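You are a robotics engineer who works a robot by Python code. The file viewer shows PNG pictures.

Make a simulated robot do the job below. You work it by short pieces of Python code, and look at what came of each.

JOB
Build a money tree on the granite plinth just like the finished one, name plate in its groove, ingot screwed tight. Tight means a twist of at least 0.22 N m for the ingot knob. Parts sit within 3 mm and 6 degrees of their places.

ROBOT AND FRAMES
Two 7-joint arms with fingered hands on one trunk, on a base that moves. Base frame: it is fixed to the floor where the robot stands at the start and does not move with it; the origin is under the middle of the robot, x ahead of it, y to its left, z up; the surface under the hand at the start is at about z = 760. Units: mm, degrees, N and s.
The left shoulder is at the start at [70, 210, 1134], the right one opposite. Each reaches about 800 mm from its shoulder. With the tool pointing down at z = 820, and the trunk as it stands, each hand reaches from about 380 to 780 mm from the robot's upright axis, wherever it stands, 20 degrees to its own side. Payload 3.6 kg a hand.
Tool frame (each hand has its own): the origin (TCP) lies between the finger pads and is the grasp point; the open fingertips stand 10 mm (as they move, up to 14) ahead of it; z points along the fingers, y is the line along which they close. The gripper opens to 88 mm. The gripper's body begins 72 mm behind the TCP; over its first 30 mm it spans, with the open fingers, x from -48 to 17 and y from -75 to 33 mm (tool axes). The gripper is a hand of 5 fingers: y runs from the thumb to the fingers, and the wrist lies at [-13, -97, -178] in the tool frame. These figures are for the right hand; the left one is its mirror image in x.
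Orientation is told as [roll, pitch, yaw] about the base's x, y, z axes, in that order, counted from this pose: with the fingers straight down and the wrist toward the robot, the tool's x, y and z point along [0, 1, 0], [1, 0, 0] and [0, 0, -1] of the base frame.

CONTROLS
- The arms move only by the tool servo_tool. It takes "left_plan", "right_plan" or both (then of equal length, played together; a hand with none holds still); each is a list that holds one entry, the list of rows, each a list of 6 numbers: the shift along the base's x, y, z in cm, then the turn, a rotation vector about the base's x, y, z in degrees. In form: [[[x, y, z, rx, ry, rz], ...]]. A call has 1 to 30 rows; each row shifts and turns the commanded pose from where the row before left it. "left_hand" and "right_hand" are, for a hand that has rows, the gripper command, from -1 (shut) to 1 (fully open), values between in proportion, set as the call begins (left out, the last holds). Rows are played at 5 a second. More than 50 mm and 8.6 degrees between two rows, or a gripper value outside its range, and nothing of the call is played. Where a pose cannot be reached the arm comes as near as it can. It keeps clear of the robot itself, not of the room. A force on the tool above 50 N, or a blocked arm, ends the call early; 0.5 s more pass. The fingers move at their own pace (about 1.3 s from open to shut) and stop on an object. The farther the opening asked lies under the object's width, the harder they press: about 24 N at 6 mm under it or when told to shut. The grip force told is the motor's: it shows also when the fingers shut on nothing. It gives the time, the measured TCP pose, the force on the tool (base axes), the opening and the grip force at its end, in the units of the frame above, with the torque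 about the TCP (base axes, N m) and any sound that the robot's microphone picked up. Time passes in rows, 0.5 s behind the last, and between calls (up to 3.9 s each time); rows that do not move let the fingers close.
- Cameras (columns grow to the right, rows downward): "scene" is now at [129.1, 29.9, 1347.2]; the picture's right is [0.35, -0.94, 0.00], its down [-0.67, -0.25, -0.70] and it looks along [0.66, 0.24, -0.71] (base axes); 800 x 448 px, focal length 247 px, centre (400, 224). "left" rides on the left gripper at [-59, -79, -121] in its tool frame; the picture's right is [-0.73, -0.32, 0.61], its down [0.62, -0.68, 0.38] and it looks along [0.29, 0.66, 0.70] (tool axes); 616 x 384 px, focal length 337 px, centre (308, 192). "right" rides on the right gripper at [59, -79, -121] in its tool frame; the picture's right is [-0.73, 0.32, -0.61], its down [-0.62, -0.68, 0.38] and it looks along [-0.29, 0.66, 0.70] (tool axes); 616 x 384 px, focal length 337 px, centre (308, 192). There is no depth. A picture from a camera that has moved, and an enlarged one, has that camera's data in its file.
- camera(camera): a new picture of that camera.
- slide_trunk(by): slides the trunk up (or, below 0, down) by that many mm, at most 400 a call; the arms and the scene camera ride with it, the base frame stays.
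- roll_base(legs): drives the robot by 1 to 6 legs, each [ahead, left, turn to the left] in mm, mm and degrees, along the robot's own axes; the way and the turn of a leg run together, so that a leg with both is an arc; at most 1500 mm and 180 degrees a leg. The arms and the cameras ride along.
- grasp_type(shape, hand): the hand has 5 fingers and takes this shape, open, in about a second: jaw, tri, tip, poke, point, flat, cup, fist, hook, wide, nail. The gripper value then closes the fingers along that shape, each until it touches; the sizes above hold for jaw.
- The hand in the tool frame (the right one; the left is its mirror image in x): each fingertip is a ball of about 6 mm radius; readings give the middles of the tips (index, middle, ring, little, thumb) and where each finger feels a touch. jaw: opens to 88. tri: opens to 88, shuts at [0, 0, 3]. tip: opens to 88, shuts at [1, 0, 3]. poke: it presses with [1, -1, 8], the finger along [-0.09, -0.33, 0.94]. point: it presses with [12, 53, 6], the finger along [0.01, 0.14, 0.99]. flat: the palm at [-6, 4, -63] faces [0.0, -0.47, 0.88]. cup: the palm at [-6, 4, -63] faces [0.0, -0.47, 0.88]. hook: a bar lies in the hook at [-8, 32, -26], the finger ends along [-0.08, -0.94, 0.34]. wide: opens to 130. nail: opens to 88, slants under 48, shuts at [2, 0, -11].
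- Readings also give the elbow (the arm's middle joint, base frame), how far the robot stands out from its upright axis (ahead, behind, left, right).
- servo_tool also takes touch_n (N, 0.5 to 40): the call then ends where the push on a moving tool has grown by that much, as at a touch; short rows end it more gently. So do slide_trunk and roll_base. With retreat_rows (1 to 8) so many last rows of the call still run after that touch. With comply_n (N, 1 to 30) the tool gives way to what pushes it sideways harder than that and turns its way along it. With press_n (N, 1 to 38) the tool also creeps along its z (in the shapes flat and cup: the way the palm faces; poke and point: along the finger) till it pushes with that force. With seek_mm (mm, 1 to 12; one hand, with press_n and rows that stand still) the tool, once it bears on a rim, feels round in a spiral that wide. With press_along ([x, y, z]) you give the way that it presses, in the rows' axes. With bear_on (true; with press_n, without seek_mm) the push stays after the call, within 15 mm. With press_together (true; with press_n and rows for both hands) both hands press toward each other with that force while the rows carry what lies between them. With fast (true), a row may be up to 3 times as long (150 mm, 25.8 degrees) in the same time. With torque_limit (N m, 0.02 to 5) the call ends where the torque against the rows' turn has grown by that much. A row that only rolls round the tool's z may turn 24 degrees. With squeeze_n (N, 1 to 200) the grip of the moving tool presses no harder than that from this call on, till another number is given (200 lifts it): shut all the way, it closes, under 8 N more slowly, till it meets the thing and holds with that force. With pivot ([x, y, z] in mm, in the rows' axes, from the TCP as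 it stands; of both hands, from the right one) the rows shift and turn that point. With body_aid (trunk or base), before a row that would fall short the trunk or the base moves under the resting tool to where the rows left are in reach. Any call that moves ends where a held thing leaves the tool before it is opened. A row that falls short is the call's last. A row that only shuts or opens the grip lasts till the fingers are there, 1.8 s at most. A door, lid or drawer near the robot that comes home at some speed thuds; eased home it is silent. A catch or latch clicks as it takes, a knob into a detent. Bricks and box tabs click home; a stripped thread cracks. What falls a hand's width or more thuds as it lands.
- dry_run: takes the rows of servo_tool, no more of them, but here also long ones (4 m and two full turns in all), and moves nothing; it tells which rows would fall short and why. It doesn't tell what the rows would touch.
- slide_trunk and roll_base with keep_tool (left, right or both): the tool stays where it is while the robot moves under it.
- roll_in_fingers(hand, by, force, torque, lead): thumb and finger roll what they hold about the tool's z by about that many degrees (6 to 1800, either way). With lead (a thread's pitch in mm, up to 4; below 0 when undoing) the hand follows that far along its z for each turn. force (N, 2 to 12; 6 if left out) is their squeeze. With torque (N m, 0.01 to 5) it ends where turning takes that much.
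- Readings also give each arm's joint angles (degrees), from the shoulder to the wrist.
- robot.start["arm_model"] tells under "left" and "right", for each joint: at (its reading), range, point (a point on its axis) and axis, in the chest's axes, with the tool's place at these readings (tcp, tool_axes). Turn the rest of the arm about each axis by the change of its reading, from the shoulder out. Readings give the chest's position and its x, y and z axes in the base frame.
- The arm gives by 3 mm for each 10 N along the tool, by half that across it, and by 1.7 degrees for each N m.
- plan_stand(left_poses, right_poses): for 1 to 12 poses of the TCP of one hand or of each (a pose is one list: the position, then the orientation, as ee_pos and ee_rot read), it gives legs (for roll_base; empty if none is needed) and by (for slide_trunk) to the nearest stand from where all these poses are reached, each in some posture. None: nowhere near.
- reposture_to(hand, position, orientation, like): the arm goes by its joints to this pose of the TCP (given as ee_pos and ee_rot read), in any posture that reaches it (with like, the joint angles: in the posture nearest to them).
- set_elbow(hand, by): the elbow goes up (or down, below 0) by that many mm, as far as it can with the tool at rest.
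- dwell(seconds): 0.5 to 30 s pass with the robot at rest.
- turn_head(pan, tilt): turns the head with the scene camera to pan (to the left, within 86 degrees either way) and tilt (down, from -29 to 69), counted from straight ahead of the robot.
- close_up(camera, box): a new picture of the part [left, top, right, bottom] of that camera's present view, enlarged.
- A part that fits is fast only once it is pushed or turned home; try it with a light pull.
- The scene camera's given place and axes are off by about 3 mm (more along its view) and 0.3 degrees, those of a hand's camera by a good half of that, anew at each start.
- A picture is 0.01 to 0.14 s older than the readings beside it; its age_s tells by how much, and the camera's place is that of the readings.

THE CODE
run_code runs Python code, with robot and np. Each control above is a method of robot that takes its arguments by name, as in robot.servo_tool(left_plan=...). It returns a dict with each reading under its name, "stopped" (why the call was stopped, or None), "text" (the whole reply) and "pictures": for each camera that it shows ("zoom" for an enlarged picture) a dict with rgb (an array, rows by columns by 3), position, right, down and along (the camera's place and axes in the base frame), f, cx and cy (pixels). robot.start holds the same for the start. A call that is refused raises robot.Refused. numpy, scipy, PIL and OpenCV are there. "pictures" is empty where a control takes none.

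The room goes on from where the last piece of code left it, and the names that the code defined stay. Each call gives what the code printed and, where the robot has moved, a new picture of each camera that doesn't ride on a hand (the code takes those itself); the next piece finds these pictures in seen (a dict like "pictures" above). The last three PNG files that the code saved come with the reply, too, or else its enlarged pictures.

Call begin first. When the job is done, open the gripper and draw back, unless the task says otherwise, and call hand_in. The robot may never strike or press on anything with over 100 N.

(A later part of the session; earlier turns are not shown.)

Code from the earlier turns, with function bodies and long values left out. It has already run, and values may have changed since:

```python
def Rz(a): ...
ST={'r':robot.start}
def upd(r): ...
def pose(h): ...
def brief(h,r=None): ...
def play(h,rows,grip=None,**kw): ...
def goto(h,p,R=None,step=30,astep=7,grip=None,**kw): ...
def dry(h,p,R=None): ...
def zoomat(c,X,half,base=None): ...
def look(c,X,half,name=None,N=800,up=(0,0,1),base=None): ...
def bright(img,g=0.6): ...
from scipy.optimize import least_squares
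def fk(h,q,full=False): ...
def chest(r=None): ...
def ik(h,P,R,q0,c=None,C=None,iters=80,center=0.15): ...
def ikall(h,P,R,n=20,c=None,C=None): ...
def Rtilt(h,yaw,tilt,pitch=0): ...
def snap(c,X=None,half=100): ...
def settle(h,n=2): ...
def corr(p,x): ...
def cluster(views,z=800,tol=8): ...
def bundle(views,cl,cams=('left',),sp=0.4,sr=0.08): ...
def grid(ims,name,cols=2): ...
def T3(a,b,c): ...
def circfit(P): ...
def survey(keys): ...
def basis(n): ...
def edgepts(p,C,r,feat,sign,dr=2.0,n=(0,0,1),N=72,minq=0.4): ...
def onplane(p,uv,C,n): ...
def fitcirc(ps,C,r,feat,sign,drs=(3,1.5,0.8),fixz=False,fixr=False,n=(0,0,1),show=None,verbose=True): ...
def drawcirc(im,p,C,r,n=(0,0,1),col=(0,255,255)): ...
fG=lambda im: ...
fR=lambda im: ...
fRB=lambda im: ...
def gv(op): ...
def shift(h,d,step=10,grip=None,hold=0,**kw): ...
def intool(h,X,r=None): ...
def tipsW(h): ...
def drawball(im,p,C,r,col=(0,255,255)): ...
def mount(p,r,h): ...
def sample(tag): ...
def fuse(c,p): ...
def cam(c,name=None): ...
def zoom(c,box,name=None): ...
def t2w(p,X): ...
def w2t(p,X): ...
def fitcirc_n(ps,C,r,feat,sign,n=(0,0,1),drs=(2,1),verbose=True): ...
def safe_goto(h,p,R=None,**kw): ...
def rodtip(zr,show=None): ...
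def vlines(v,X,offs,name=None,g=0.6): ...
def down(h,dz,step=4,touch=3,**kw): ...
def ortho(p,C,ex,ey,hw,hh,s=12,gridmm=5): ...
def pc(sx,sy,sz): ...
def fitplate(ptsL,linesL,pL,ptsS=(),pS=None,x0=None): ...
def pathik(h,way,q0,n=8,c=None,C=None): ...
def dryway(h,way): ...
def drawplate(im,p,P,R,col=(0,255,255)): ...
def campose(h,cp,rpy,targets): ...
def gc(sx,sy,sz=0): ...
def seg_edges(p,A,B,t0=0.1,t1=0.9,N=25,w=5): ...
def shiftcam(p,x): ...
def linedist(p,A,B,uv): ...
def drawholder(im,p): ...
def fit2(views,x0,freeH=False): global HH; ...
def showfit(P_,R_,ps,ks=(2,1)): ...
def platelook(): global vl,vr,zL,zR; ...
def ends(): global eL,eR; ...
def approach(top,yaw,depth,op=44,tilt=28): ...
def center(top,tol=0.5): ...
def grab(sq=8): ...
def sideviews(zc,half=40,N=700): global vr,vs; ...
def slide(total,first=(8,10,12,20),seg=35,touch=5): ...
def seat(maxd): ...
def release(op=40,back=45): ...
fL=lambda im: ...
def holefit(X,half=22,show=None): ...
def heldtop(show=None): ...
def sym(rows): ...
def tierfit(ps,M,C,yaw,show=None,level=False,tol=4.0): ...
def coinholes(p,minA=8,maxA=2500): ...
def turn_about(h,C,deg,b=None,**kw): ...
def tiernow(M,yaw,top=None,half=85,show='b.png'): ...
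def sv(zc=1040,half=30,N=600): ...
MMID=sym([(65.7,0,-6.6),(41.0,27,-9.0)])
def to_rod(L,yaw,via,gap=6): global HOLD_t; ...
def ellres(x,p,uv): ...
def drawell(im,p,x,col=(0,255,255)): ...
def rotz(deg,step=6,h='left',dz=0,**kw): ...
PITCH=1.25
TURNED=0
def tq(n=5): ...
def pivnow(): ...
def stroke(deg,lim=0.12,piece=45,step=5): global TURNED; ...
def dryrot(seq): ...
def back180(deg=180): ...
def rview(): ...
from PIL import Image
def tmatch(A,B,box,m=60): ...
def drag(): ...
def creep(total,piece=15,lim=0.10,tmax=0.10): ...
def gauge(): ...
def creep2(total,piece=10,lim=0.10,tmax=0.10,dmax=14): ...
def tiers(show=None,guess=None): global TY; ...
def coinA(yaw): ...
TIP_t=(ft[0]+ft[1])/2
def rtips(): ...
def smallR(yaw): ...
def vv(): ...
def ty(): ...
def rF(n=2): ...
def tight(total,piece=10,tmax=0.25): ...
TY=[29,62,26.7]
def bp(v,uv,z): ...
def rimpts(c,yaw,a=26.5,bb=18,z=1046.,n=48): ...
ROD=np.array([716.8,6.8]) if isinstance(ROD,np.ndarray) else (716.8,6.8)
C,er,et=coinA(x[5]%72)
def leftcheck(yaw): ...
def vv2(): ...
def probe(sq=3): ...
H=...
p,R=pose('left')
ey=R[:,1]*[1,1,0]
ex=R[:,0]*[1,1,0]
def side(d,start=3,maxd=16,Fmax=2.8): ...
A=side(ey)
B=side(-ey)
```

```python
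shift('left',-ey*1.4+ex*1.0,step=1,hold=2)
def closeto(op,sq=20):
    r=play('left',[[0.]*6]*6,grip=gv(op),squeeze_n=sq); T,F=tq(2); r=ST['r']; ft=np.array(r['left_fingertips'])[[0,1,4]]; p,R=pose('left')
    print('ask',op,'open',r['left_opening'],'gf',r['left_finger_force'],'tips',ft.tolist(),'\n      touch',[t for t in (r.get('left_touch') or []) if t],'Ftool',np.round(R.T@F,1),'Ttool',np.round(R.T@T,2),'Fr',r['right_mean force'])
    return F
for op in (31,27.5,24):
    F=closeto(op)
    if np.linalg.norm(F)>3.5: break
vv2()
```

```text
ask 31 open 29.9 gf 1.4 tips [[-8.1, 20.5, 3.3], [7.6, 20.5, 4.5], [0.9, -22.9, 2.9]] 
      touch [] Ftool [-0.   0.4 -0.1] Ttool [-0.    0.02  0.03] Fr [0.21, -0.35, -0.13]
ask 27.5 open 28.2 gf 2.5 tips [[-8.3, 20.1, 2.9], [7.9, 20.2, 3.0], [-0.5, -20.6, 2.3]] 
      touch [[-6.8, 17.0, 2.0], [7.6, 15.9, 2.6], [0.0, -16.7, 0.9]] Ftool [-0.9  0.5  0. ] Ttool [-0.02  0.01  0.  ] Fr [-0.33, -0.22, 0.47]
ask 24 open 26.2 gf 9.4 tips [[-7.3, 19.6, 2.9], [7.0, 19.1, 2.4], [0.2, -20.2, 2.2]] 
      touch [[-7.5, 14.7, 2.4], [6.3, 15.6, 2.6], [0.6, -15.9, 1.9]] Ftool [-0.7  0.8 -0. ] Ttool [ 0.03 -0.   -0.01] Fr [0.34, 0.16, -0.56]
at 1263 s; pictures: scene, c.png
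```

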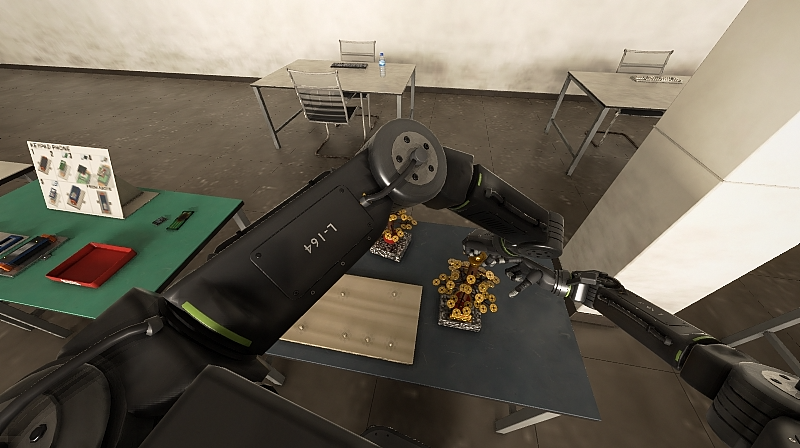

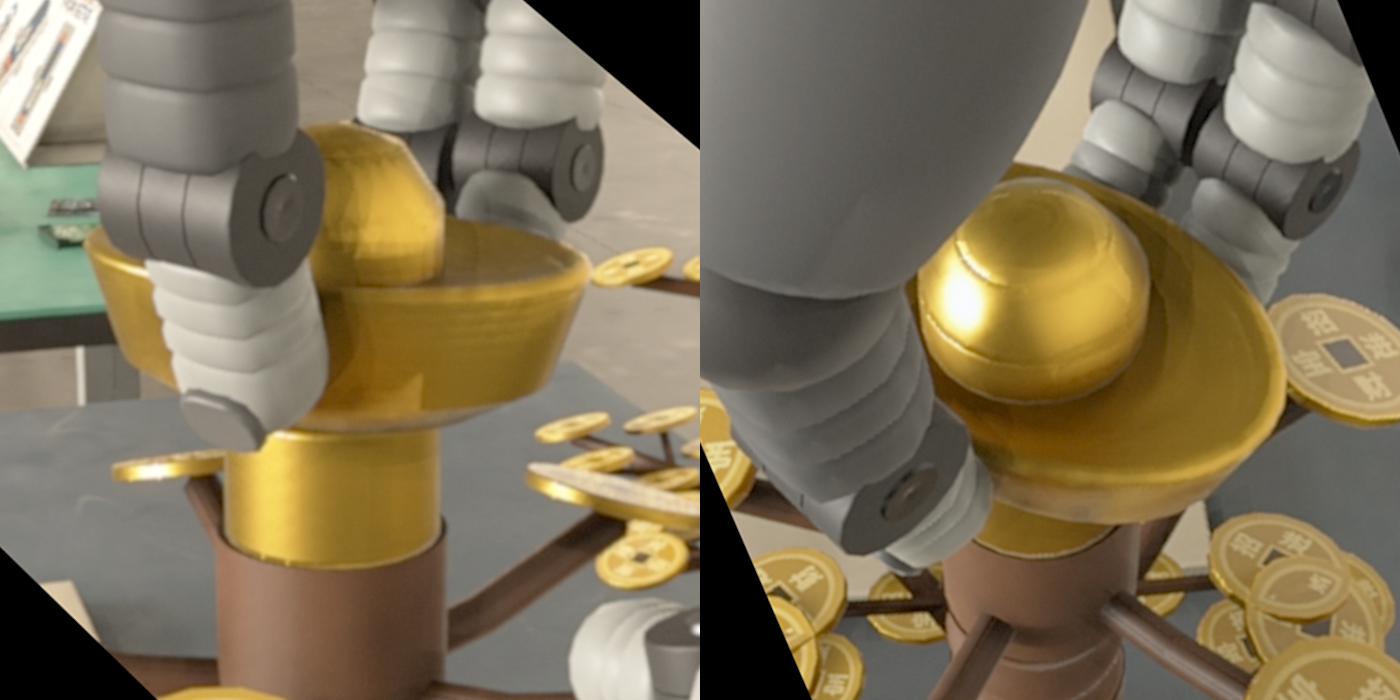

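```python
F=closeto(21); ty()
ING_t=np.array([0.3,-0.2,0])
def piece(deg,lim=0.25,step=4):
    global TURNED
    y0=ST['r']['left_ee_rot'][2]
    r=rotz(-deg,step=step,dz=-PITCH*deg/360,pivot=pivnow(),torque_limit=lim); st=r['stopped']; T1=r['left_wrist_torque'][2]
    extra=[l for l in r['text'].split('\n') if 'sound' in l.lower() or 'click' in l.lower() or 'crack' in l.lower()]
    r=upd(robot.dwell(seconds=0.5)); TURNED+=y0-r['left_ee_rot'][2]; p,R=pose('left'); F=np.array(r['left_mean force']); ft=np.array(r['left_fingertips'])[[0,1,4]]
    print('yaw',r['left_ee_rot'][2],'tot %.0f'%TURNED,'Tz',T1,r['left_wrist_torque'],'Ftool',np.round(R.T@F,1),'open',r['left_opening'],'gf',r['left_finger_force'],'tips',ft[:,:2].tolist(),'Fr',r['right_mean force'],extra)
    bad=r['left_opening']<20.5 or np.linalg.norm(F[:2])>4
    return st,bad,max(T1,r['left_wrist_torque'][2]),F
for i in range(4):
    st,bad,Tz,F=piece(12); ty()
    if st or bad or Tz>0.25: break
    if np.linalg.norm(F[:2])>1.5: shift('left',np.clip(F*0.15,-0.5,0.5)*[1,1,0])
vv2()
```

```text
ask 21 open 24.2 gf 14.4 tips [[-7.6, 17.7, 3.2], [8.0, 18.9, 2.6], [0.1, -19.1, 2.4]] 
      touch [[-5.4, 14.6, 3.4], [7.4, 16.3, 2.9], [-0.8, -16.0, 2.0]] Ftool [-1.4  0.7 -0.1] Ttool [-0.02  0.01 -0.02] Fr [0.09, -0.34, -0.53]
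   yaws [33.8 63.3 27.9]
yaw 46.3 tot 1420 Tz 0.13 [0.0, 0.0, 0.15] Ftool [ 0.9 -0.7 -0. ] open 24.0 gf 10.6 tips [[-8.2, 19.0], [6.9, 18.7], [0.0, -19.7]] Fr [0.18, 0.15, -0.48] []
   yaws [31.5 61.8 27.1]
yaw 34.1 tot 1432 Tz 0.05 [0.02, 0.0, 0.05] Ftool [ 1.4 -0.  -1.6] open 20.7 gf 3.4 tips [[-6.5, 16.1], [8.2, 16.3], [-1.2, -18.9]] Fr [0.42, -0.25, -0.22] []
   yaws [29.6 60.4 26.6]
yaw 22.1 tot 1444 Tz 0.06 [-0.02, 0.01, 0.05] Ftool [ 2.8  0.5 -0.9] open 19.7 gf 1.8 tips [[-7.1, 16.2], [7.1, 15.7], [-1.1, -19.9]] Fr [0.6, -2.08, -0.3] []
   yaws [26.8 58.3 25.9]
at 1272 s; pictures: scene, c.png
```

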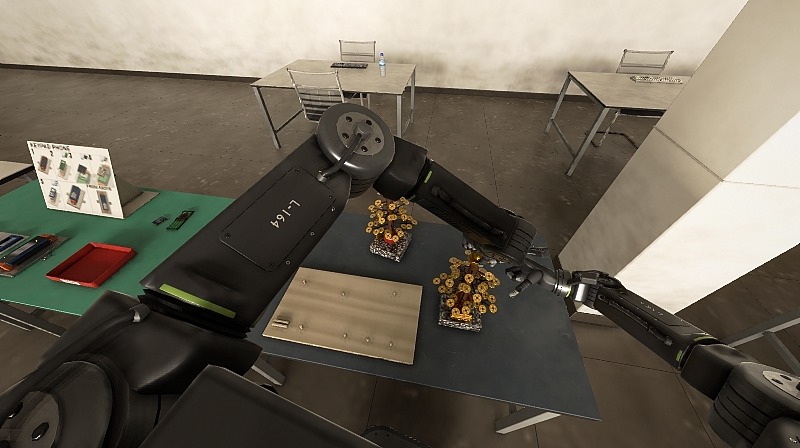

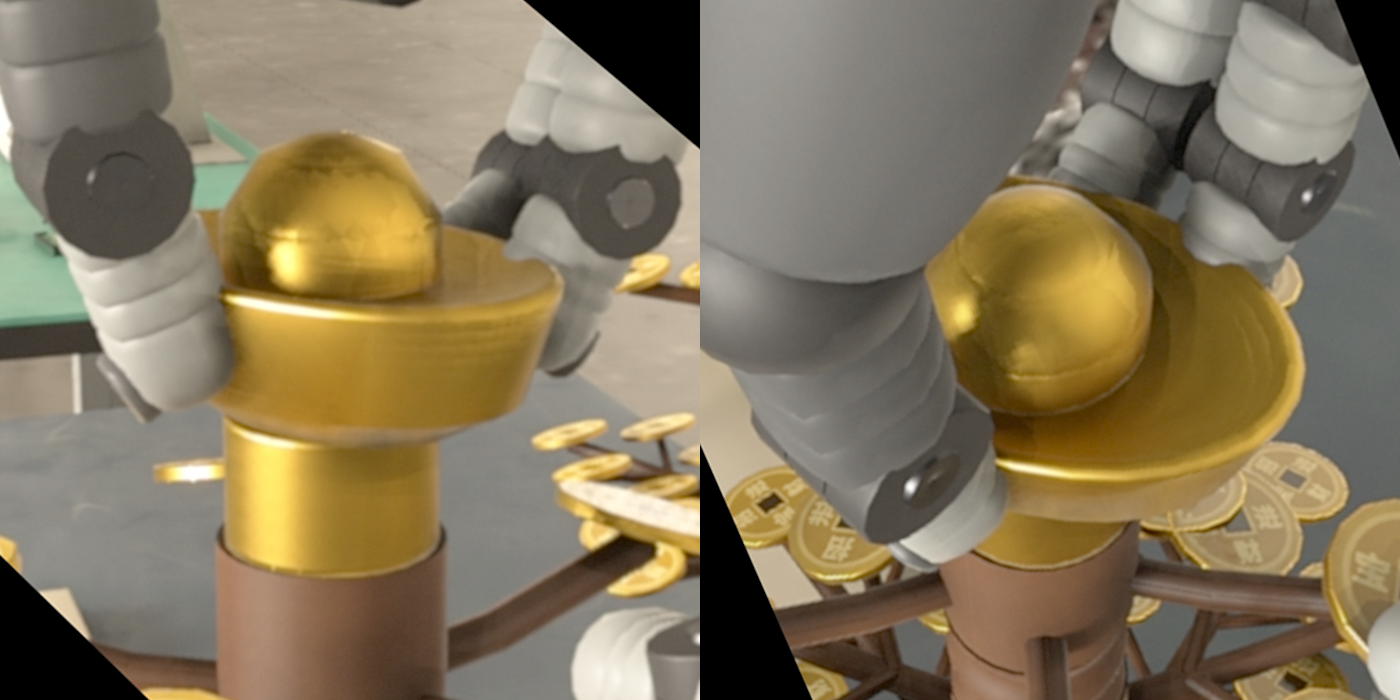

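```python
r=play('left',[[0.]*6]*4,grip=gv(44)); brief('left'); ty()
for i in range(8):
    r=shift('right',et*1.2,step=0.6,hold=2); F=rF(3); print(i,F,'Ft %.1f'%(F@et)); ty()
    if np.linalg.norm(F)>3.2 or TY[0]>34: break
r=shift('right',-et*9,step=2); r=shift('right',er*45+[0,0,3],step=4,touch_n=2); ty()
xl,b=leftcheck(30)
```

```text
left pos [715.5, 5.5, 1043.0] rot [0.0, -0.3, 22.0] F [0.5, -1.2, -0.7] T [-0.01, 0.01, 0.02] open 41.2 grip 0.1 q [102.3, 0.2, -124.3, 88.4, 66.6, -70.7, 119.7] stop None
   yaws [28.2 59.3 26.3]
0 [ 0.14 -0.98 -0.38] Ft -0.6
   yaws [30.3 60.8 26.8]
1 [-0.03 -0.7  -0.01] Ft -0.5
   yaws [32.9 62.5 27.5]
2 [ 0.03 -0.76 -0.2 ] Ft -0.5
   yaws [34.6 63.6 27.9]
   yaws [34.6 63.6 27.9]

tier [ 714.78    6.9  1016.82] tilt rx,ry [ 0. -0.] yaw mod 72: 34.6 n 2 mad 0.00
rod rel TCP base [ -0.62   1.4  -26.18] tool [ 1.53 -0.19 26.18]
at 1285 s; pictures: scene, c.png
```

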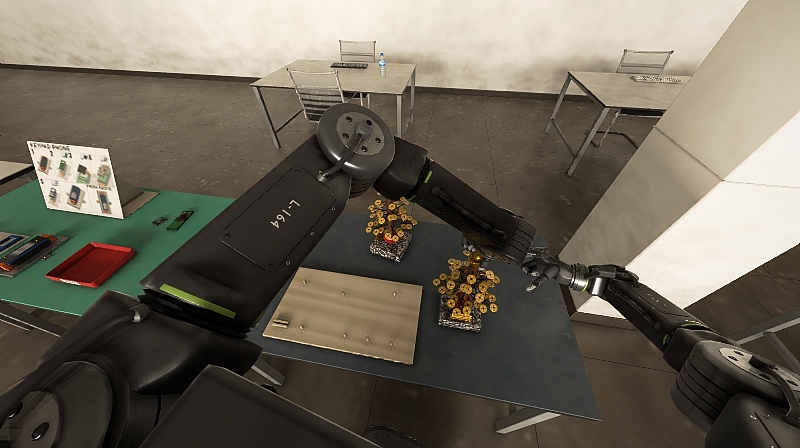

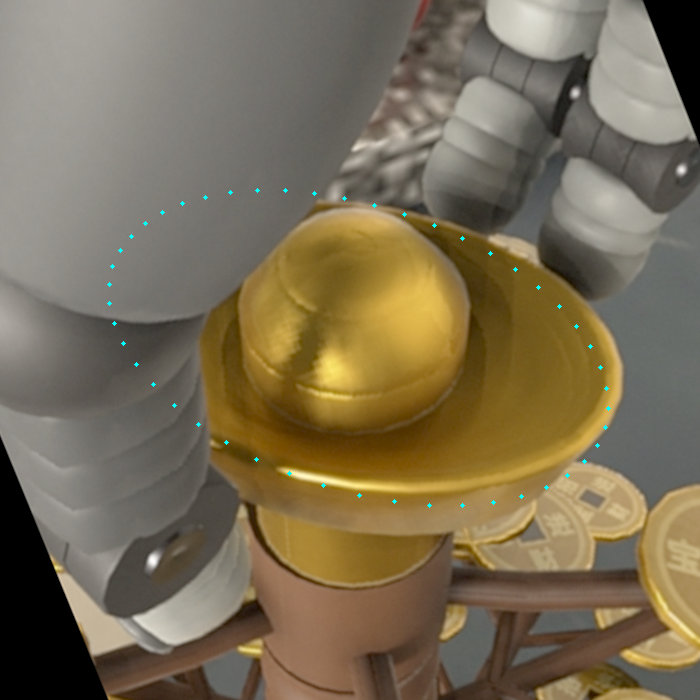

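```python
def fitrim(b,pts,z,c0,y0):
    X=bp(b,np.array(pts),z)[:,:2]
    def res(x):
        y=np.radians(x[2]); ey=np.array([np.cos(y),np.sin(y)]); ex=np.array([-np.sin(y),np.cos(y)]); d=X-x[:2]
        return np.r_[(np.hypot(d@ex/26.4,d@ey/17.2)-1)*20,(x[:2]-c0)*0.1]
    o=least_squares(res,[*c0,y0]); print('rim',o.x,np.abs(o.fun).max()); return o.x
xr=fitrim(b,[(400,211),(470,226),(540,262),(590,306),(621,370),(605,425),(560,465),(480,488),(400,491),(310,480),(230,455)],xl[2]+29.3,xl[:2],40)
p,R=pose('left'); print(p,R.T@(np.r_[xr[:2],p[2]]-p))
```

```text
rim [715.28   6.45  45.48] 1.0243820394788372
[ 715.4    5.5 1043. ] [0.92 0.25 0.  ]
at 1285 s; pictures: none, as the robot has not moved
```

```python
r=rotz(21,step=6,touch_n=2); assert not r['stopped']
r=shift('left',[-0.2,0.7,0],hold=1)
F=closeto(27)
if np.linalg.norm(F[:2])>1: shift('left',np.clip(F*0.4,-1,1)*[1,1,0])
F=closeto(21)
assert np.linalg.norm(F[:2])<3.5 and ST['r']['left_finger_force']>10
st,bad,Tz,F=piece(40,lim=0.28,step=5.8)
a=look('left',[*ROD,1040],35,N=700); b2=look('right',[*ROD,1035],35,N=700); grid([bright(b2['rgb']),bright(a['rgb'])],'c.png')
if Tz>0.1:
    r=rotz(2.0,step=2,pivot=pivnow()); print('unloaded',r['left_wrist_torque'])
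ty()
```

```text
ask 27 open 29.2 gf 7.5 tips [[-7.0, 19.1, 3.7], [8.5, 19.9, 3.7], [0.3, -22.0, 1.9]] 
      touch [[-6.0, 15.4, 2.3], [7.2, 15.5, 1.9], [1.6, -16.7, 1.5]] Ftool [-0.2 -2.6 -0. ] Ttool [ 0.02 -0.    0.02] Fr [0.12, -0.18, -0.09]
ask 21 open 25.0 gf 16.5 tips [[-8.4, 18.8, 3.1], [8.2, 18.7, 3.7], [0.6, -20.6, 1.7]] 
      touch [[-7.0, 15.7, 2.7], [7.3, 15.8, 2.5], [-0.1, -15.6, 2.3]] Ftool [-1.3 -0.8  0.1] Ttool [-0.01  0.01 -0.02] Fr [0.03, 0.08, -0.22]
yaw 3.0 tot 1484 Tz 0.21 [0.0, -0.01, 0.17] Ftool [ 0.8 -1.1 -0.3] open 25.1 gf 16.7 tips [[-8.4, 18.8], [8.2, 18.7], [-0.8, -20.4]] Fr [0.2, 0.29, 0.01] []
unloaded [-0.04, 0.0, 0.1]
   yaws [30.7 60.6 26.5]
at 1298 s; pictures: scene, c.png
```

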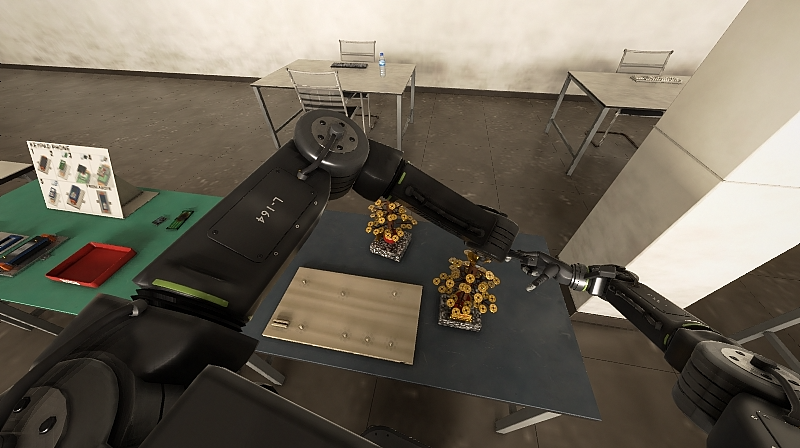

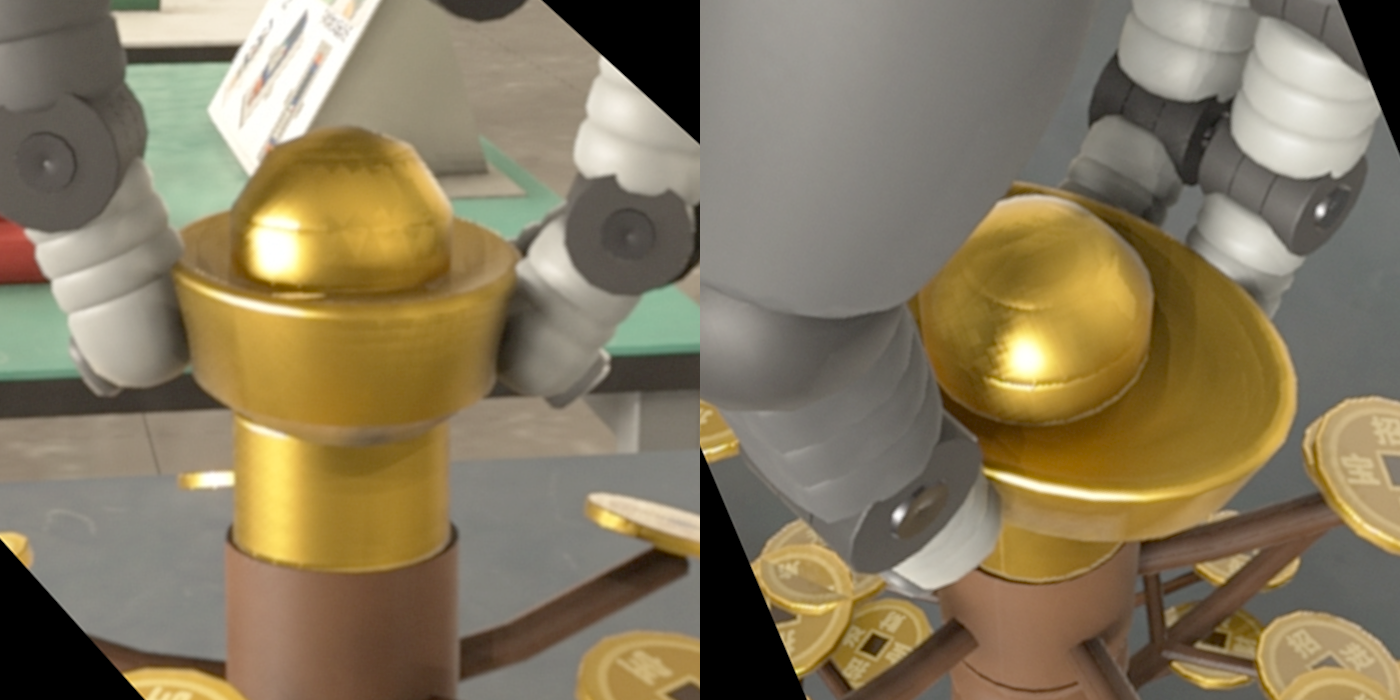

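```python
r=play('left',[[0.]*6]*3,grip=gv(18),squeeze_n=21); print(r['left_opening'],r['left_finger_force'],r['left_wrist_torque'],r['left_wrist_force'])
Tz=max(0,r['left_wrist_torque'][2])
for i in range(4):
    y0=ST['r']['left_ee_rot'][2]
    r=rotz(-28,step=7,dz=-0.1,pivot=pivnow(),torque_limit=float(max(0.08,0.38-Tz))); TURNED+=y0-r['left_ee_rot'][2]
    Tz=r['left_wrist_torque'][2]; F=np.array(r['left_wrist_force'])
    print('yaw',r['left_ee_rot'][2],'T',r['left_wrist_torque'],'F',F,'open',r['left_opening'],'gf',r['left_finger_force'],[k for k in r if 'sound' in k.lower()])
    if r['stopped'] or Tz>=0.31 or r['left_opening']<20 or np.linalg.norm(F[:2])>4.5: break
for i in range(2):
    r=upd(robot.dwell(seconds=0.5)); print(r['left_wrist_torque'],r['left_mean force'])
a=look('left',[*ROD,1040],35,N=700); b2=look('right',[*ROD,1035],35,N=700); grid([bright(b2['rgb']),bright(a['rgb'])],'c.png')
r=rotz(3.0,step=3,pivot=pivnow()); print('unloaded',r['left_wrist_torque'])
r=play('left',[[0.]*6]*4,grip=gv(46)); brief('left')
TY=[TY[0]-5,TY[1]-4,TY[2]-2]; ty()
```

```text
24.3 21.1 [-0.03, 0.02, 0.16] [-2.1, -1.5, -0.8]
yaw -23.0 T [0.03, 0.03, 0.21] F [-3.1 -0.3 -0.1] open 24.4 gf 21.7 []
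yaw -50.6 T [0.04, 0.02, 0.2] F [-4.1  0.6  0. ] open 24.5 gf 21.1 []
STOPPED: stopped in row 4 (left hand): the torque grew by the amount asked; the commanded pose is now the measured one
yaw -69.8 T [-0.01, -0.01, 0.45] F [-1.7  1.5 -0.5] open 23.6 gf 21.0 []
[-0.02, 0.03, 0.41] [-2.21, 0.65, -0.39]
[-0.03, 0.02, 0.39] [-2.3, 0.84, 0.31]
unloaded [-0.01, -0.03, 0.47]
left pos [715.4, 7.5, 1041.3] rot [0.0, 0.1, -67.5] F [0.2, -0.7, 0.4] T [-0.02, 0.0, 0.03] open 46.1 grip 0.1 q [94.0, 20.6, -115.0, 85.7, 100.9, -30.0, -8.0] stop None
   yaws [23.  53.  22.9]
at 1306 s; pictures: scene, c.png
```

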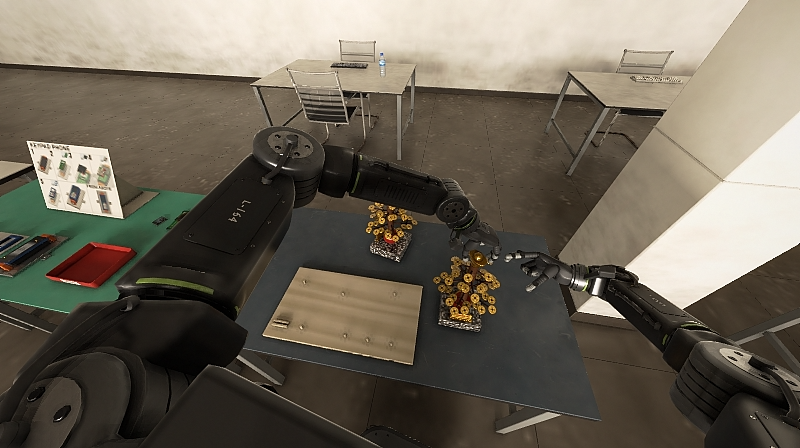

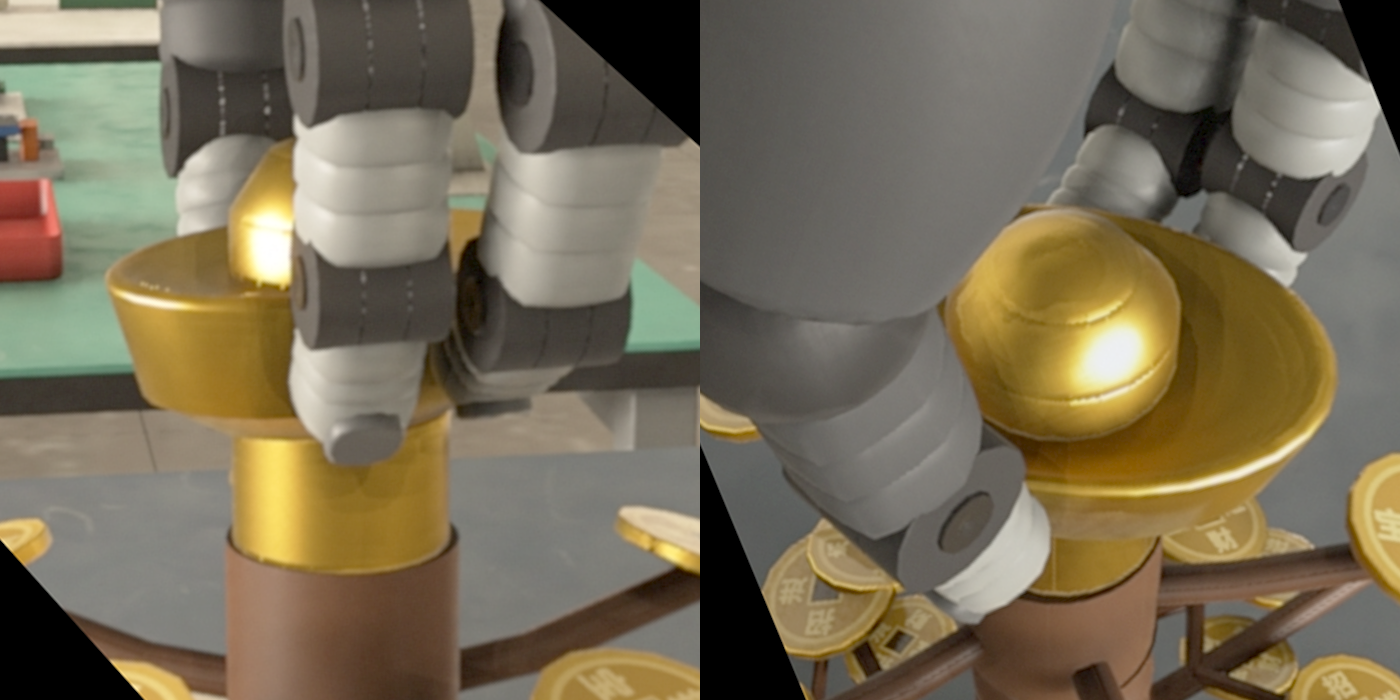

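```python
r=shift('left',[0,0,45],step=6,touch_n=3); assert not r['stopped']
o=tiers('b.png')
PL=look('scene',[*ROD,800],100,N=1000); Image.fromarray(bright(PL['rgb'])).save('a.png')
```

```text
tier [ 716.73   12.31 1015.99] tilt rx,ry [0. 0.] yaw mod 72: 23.0 n 4 mad 0.02

tier [714.45  11.9  972.89] tilt rx,ry [ 0. -0.] yaw mod 72: 53.1 n 11 mad 0.42

tier [717.9   11.68 910.63] tilt rx,ry [ 0. -0.] yaw mod 72: 22.9 n 19 mad 0.07
at 1309 s; pictures: scene, b.png, a.png
```

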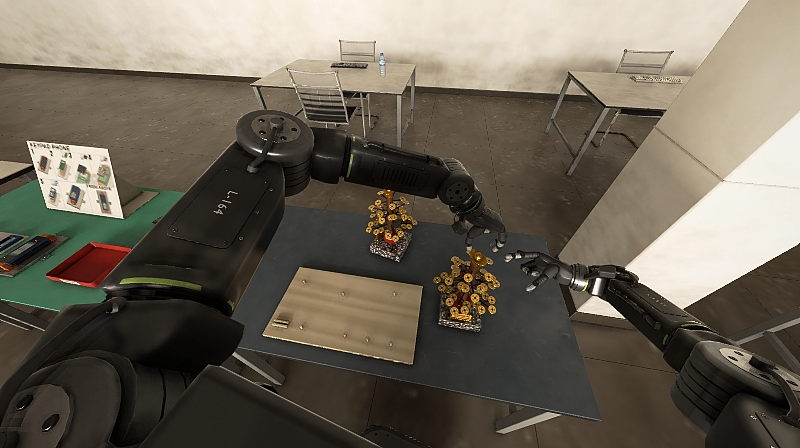

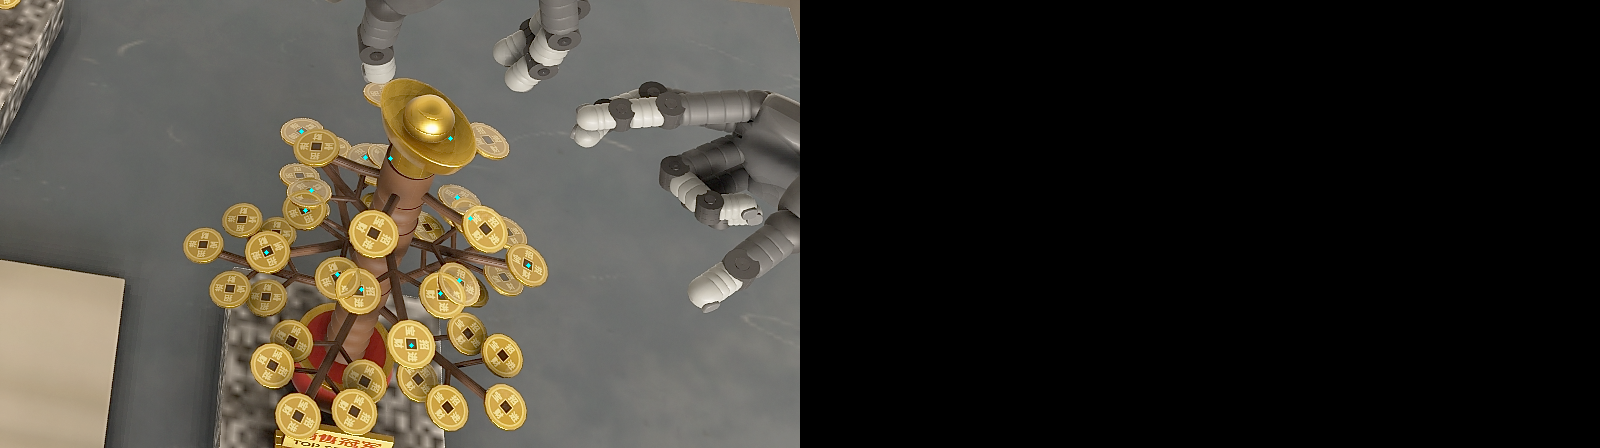

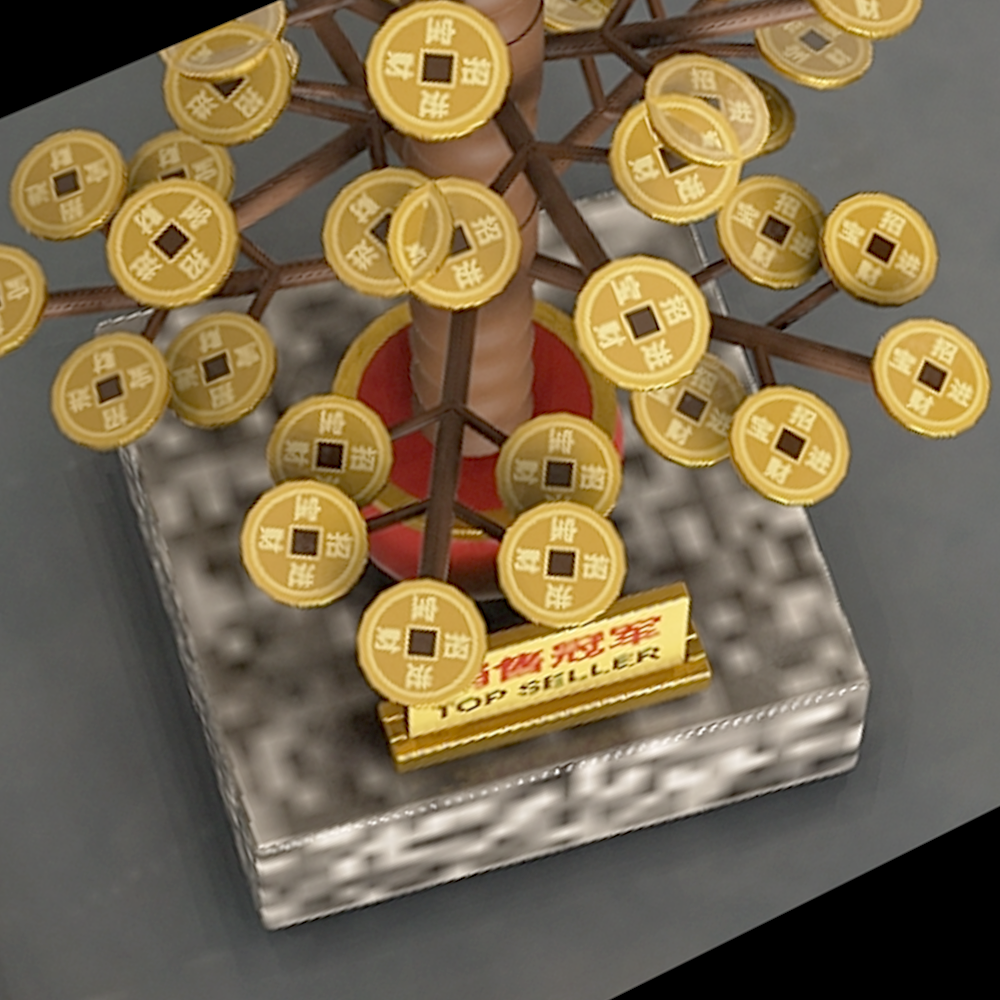

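```python
X=bp(PL,[(258,848),(868,680),(96,322)],800.); print(X)
d=X[0]-X[1]; print('front edge yaw',np.degrees(np.arctan2(d[1],d[0]))-90,np.linalg.norm(d)); d=X[2]-X[0]; print('left edge yaw',np.degrees(np.arctan2(d[1],d[0])),np.linalg.norm(d))
def coinM(yaw,k,rad,z):
    a=np.radians(yaw+72*k); er=np.array([np.cos(a),np.sin(a),0]); return np.r_[ROD,z]+rad*er,er,np.array([-np.sin(a),np.cos(a),0])
Cm,erm,etm=coinM(53.1,-2,65.7,965.4); print(Cm,erm,etm)
RM=Rtilt('right',-4,76)
tg=Cm-etm*23+erm*45+[0,0,10]
print(dry('right',tg-RM@TIP_t,RM)['text'][:400]); print(dry('right',Cm-erm*4-RM@TIP_t,RM)['text'][:400])
print(pose('right')[0],rtips())
```

```text
[[647.16  62.8  800.  ]
 [667.19 -59.06 800.  ]
 [769.36  83.27 800.  ]]
front edge yaw 9.334438824582492 123.49098826202713
left edge yaw 9.509608617361742 123.90254453895008
[715.77 -58.89 965.4 ] [-0.02 -1.    0.  ] [ 1.   -0.02  0.  ]
every row is in reach
right fingertips at the last pose, as now bent (base frame): [[691.0, -102.0, 982.0], [689.0, -105.0, 969.0], [635.0, -154.0, 967.0], [633.0, -161.0, 959.0], [598.0, -99.0, 976.0]]
every row is in reach
right fingertips at the last pose, as now bent (base frame): [[714.0, -54.0, 972.0], [713.0, -57.0, 959.0], [658.0, -105.0, 957.0], [657.0, -112.0, 949.0], [621.0, -51.0, 966.0]]
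[ 729.2  -96.4 1013.8] [[ 764.41  -66.14 1019.3 ]
 [ 765.07  -68.96 1006.29]
 [ 752.36 -140.96 1002.6 ]
 [ 754.41 -147.43  994.29]
 [ 689.23 -121.19 1013.7 ]]
at 1309 s; pictures: scene
```

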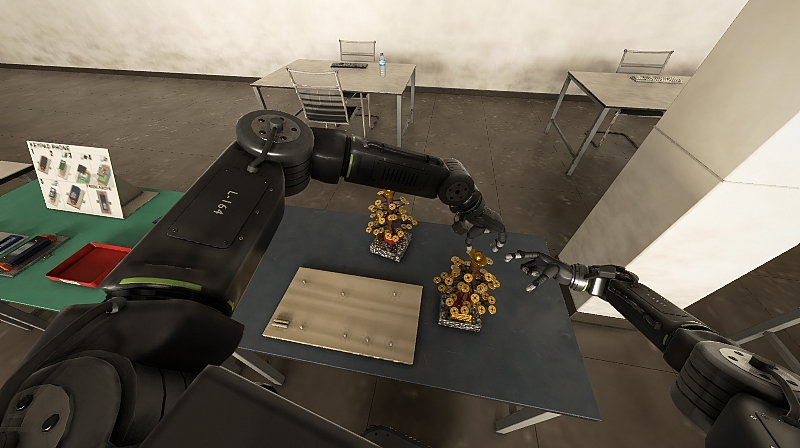

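```python
r=shift('right',[0,-45,0],step=8,touch_n=2); assert not r['stopped']
r=goto('right',tg-RM@TIP_t,RM,step=8,astep=4,touch_n=2); assert not r['stopped']; settle('right'); brief('right')
zz=zoomat('right',[*ROD,965],80); x=tierfit([zz],MMID,np.array([*ROD,971.]),53.1,level=True,show='b.png'); off=x[:3]-[*ROD,972]; print(off)
def vv3(X):
    a=look('scene',X,50,N=700); b=look('right',X,45,N=700); grid([bright(a['rgb']),bright(b['rgb'])],'a.png')
vv3(Cm); print(rtips())
```

```text
right pos [646.1, -106.6, 977.3] rot [76.1, 0.1, -4.2] F [-0.6, -0.3, -0.3] T [0.01, -0.01, 0.02] open 80.2 grip 0.1 q [24.6, 57.7, -64.9, 96.9, 28.7, 17.4, 102.6] stop None

tier [713.16   5.72 968.81] tilt rx,ry [-0.  0.] yaw mod 72: 53.5 n 7 mad 0.33
[-3.64 -1.08 -3.19]
[[ 692.49 -104.43  982.64]
 [ 692.02 -107.84  969.59]
 [ 636.72 -156.25  967.59]
 [ 634.32 -162.84  959.47]
 [ 599.36 -101.37  977.14]]
at 1316 s; pictures: scene, b.png, a.png
```

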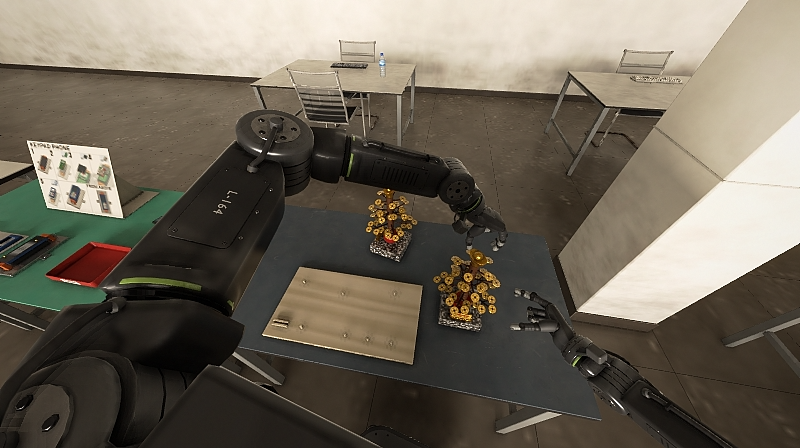

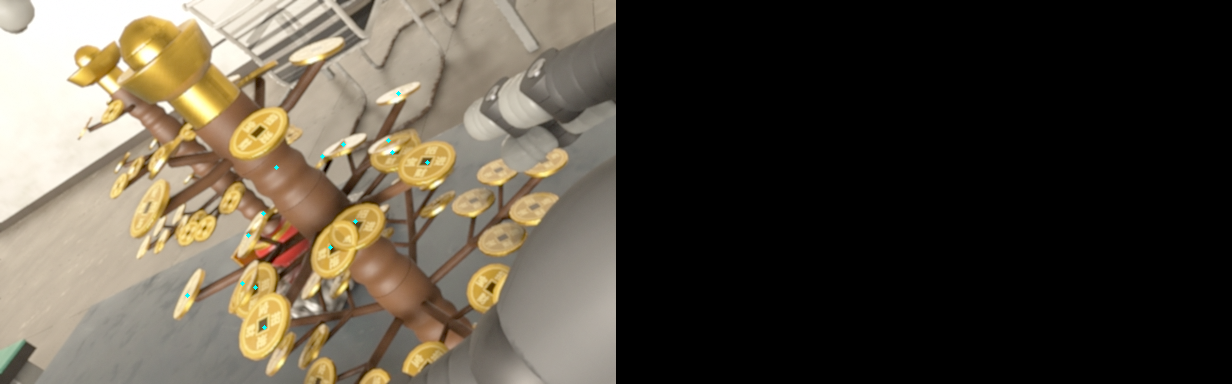

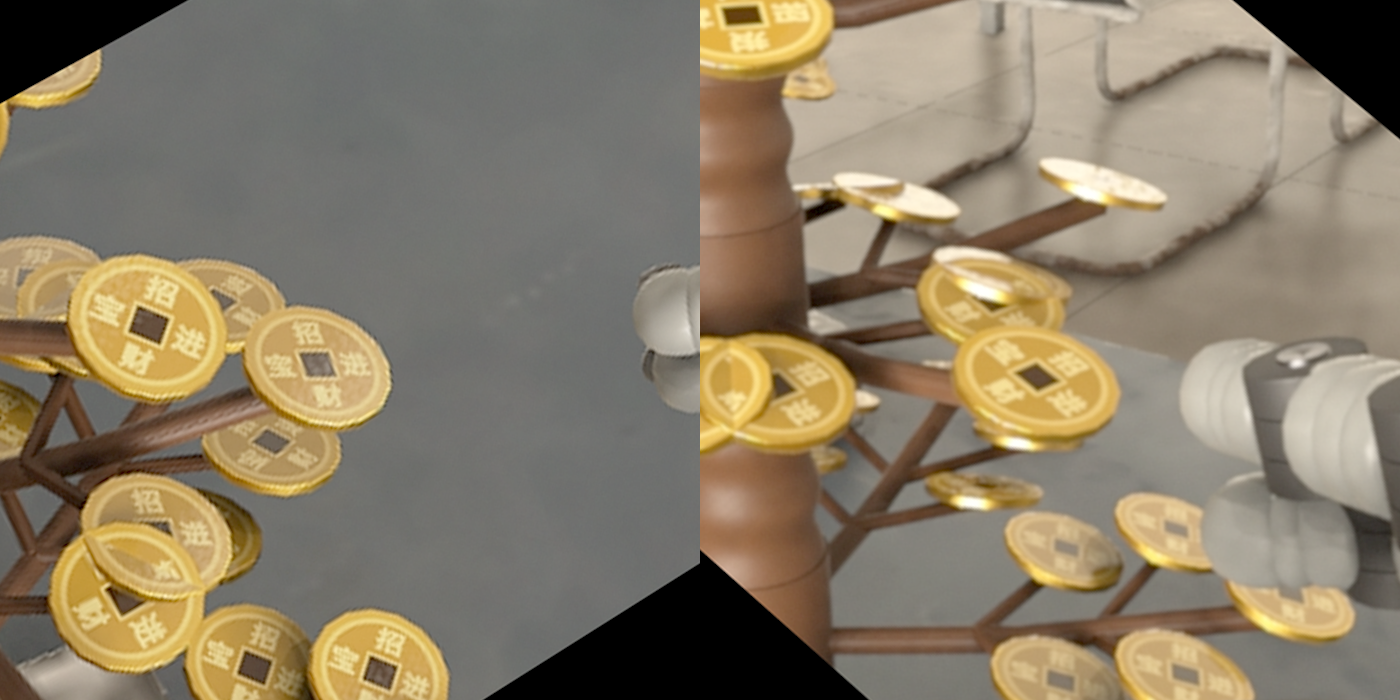

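```python
ING0=look('scene',[*ROD,1046],35,N=560)
tp=rtips()[:2].mean(0)
g1=Cm+off-etm*22+erm*18+[0,0,2]; g2=Cm+off-etm*22-erm*3+[0,0,0.5]
r=shift('right',g1-tp,step=5,touch_n=2); assert not r['stopped']
r=shift('right',g2-g1,step=3,touch_n=2); assert not r['stopped']; settle('right')
for i in range(10):
    r=shift('right',etm*1.5,step=0.7,hold=2); F=rF(3); print(i,F,'Ft %.1f'%(F@etm)); ty()
    if np.linalg.norm(F)>2.4 or TY[1]>62: break
vv3(Cm)
```

```text
0 [ 0.02  0.12 -0.16] Ft 0.0
   yaws [23.  53.  22.9]
1 [0.   0.06 0.05] Ft -0.0
   yaws [23.  53.  22.9]
2 [-0.04  0.15 -0.02] Ft -0.0
   yaws [23.  53.  22.9]
3 [-0.48 -0.24 -0.16] Ft -0.5
   yaws [23.  53.2 23. ]
4 [-1.79 -0.52 -0.34] Ft -1.8
   yaws [23.7 53.9 23.5]
5 [0.12 0.   0.14] Ft 0.1
   yaws [26.3 56.5 24.8]
6 [-0.64 -0.93 -0.18] Ft -0.6
   yaws [26.4 56.8 25. ]
7 [-1.19 -0.61 -0.49] Ft -1.2
   yaws [26.9 57.2 25.4]
8 [-1.41 -0.87  0.28] Ft -1.4
   yaws [27.3 57.7 25.9]
9 [-2.65 -0.52  0.12] Ft -2.6
   yaws [29.  59.3 27.2]
at 1348 s; pictures: scene, a.png
```

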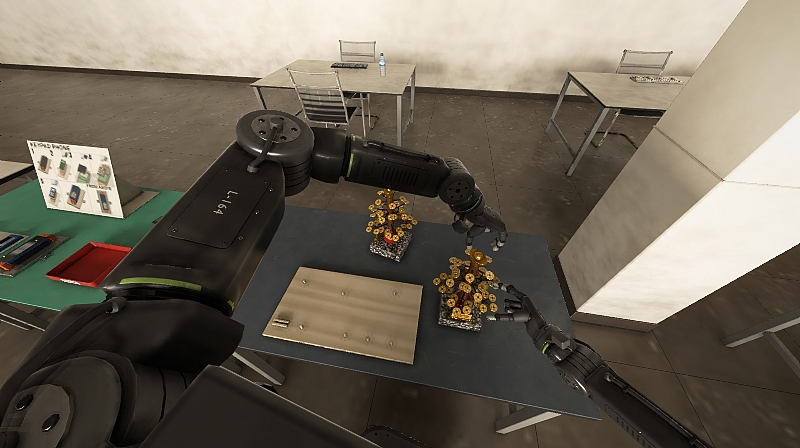

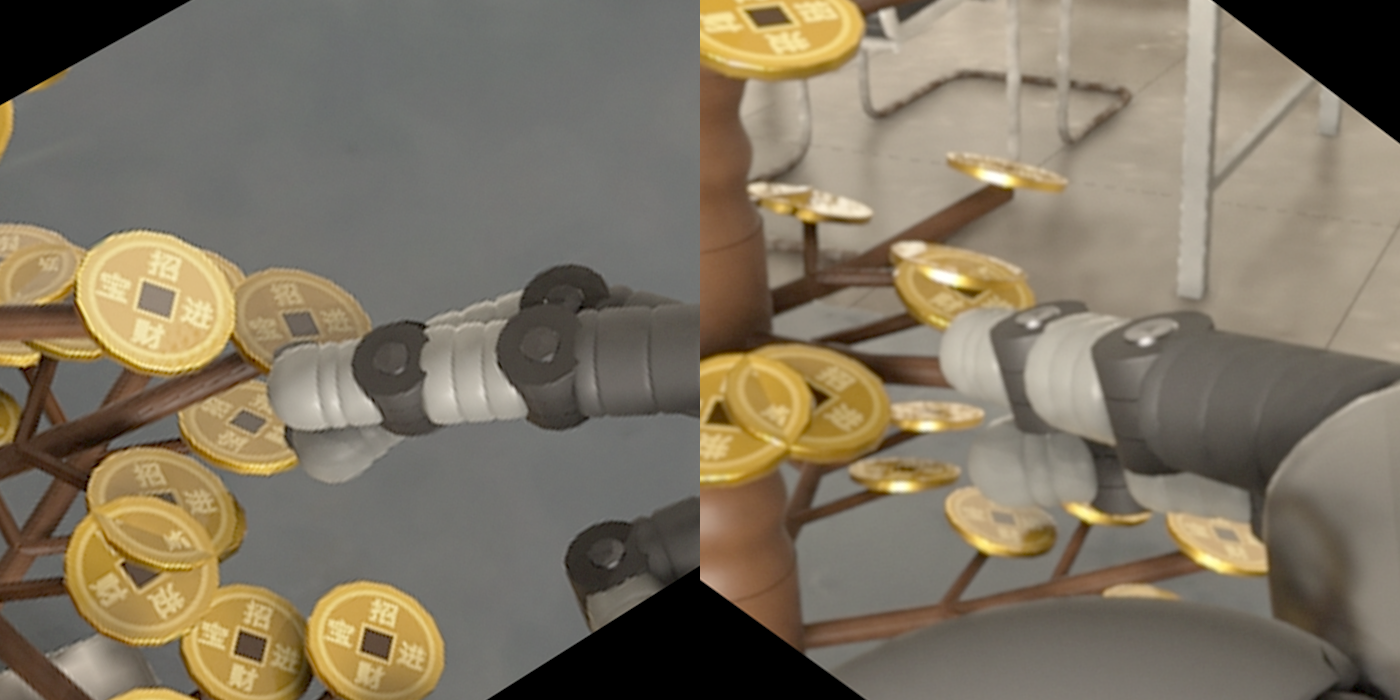

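```python
r=shift('right',-etm*4,step=1,hold=2); print(rF(2)); ty()
ING1=look('scene',[*ROD,1046],35,N=560); grid([bright(ING0['rgb']),bright(ING1['rgb'])],'c.png')
PL1=look('scene',[*ROD,800],100,N=1000); Image.fromarray(bright(PL1['rgb'])).save('a.png')
for bx in [(230,820,320,930),(810,640,890,780),(560,600,720,710)]: print(tmatch(PL['rgb'],PL1['rgb'],bx,m=30))
```

```text
[ 0.02 -0.02 -0.12]
   yaws [28.8 59.5 27.4]
(0, -1, 0.97)
(0, 0, 0.97)
(0, -1, 0.88)
at 1351 s; pictures: scene, c.png, a.png
```

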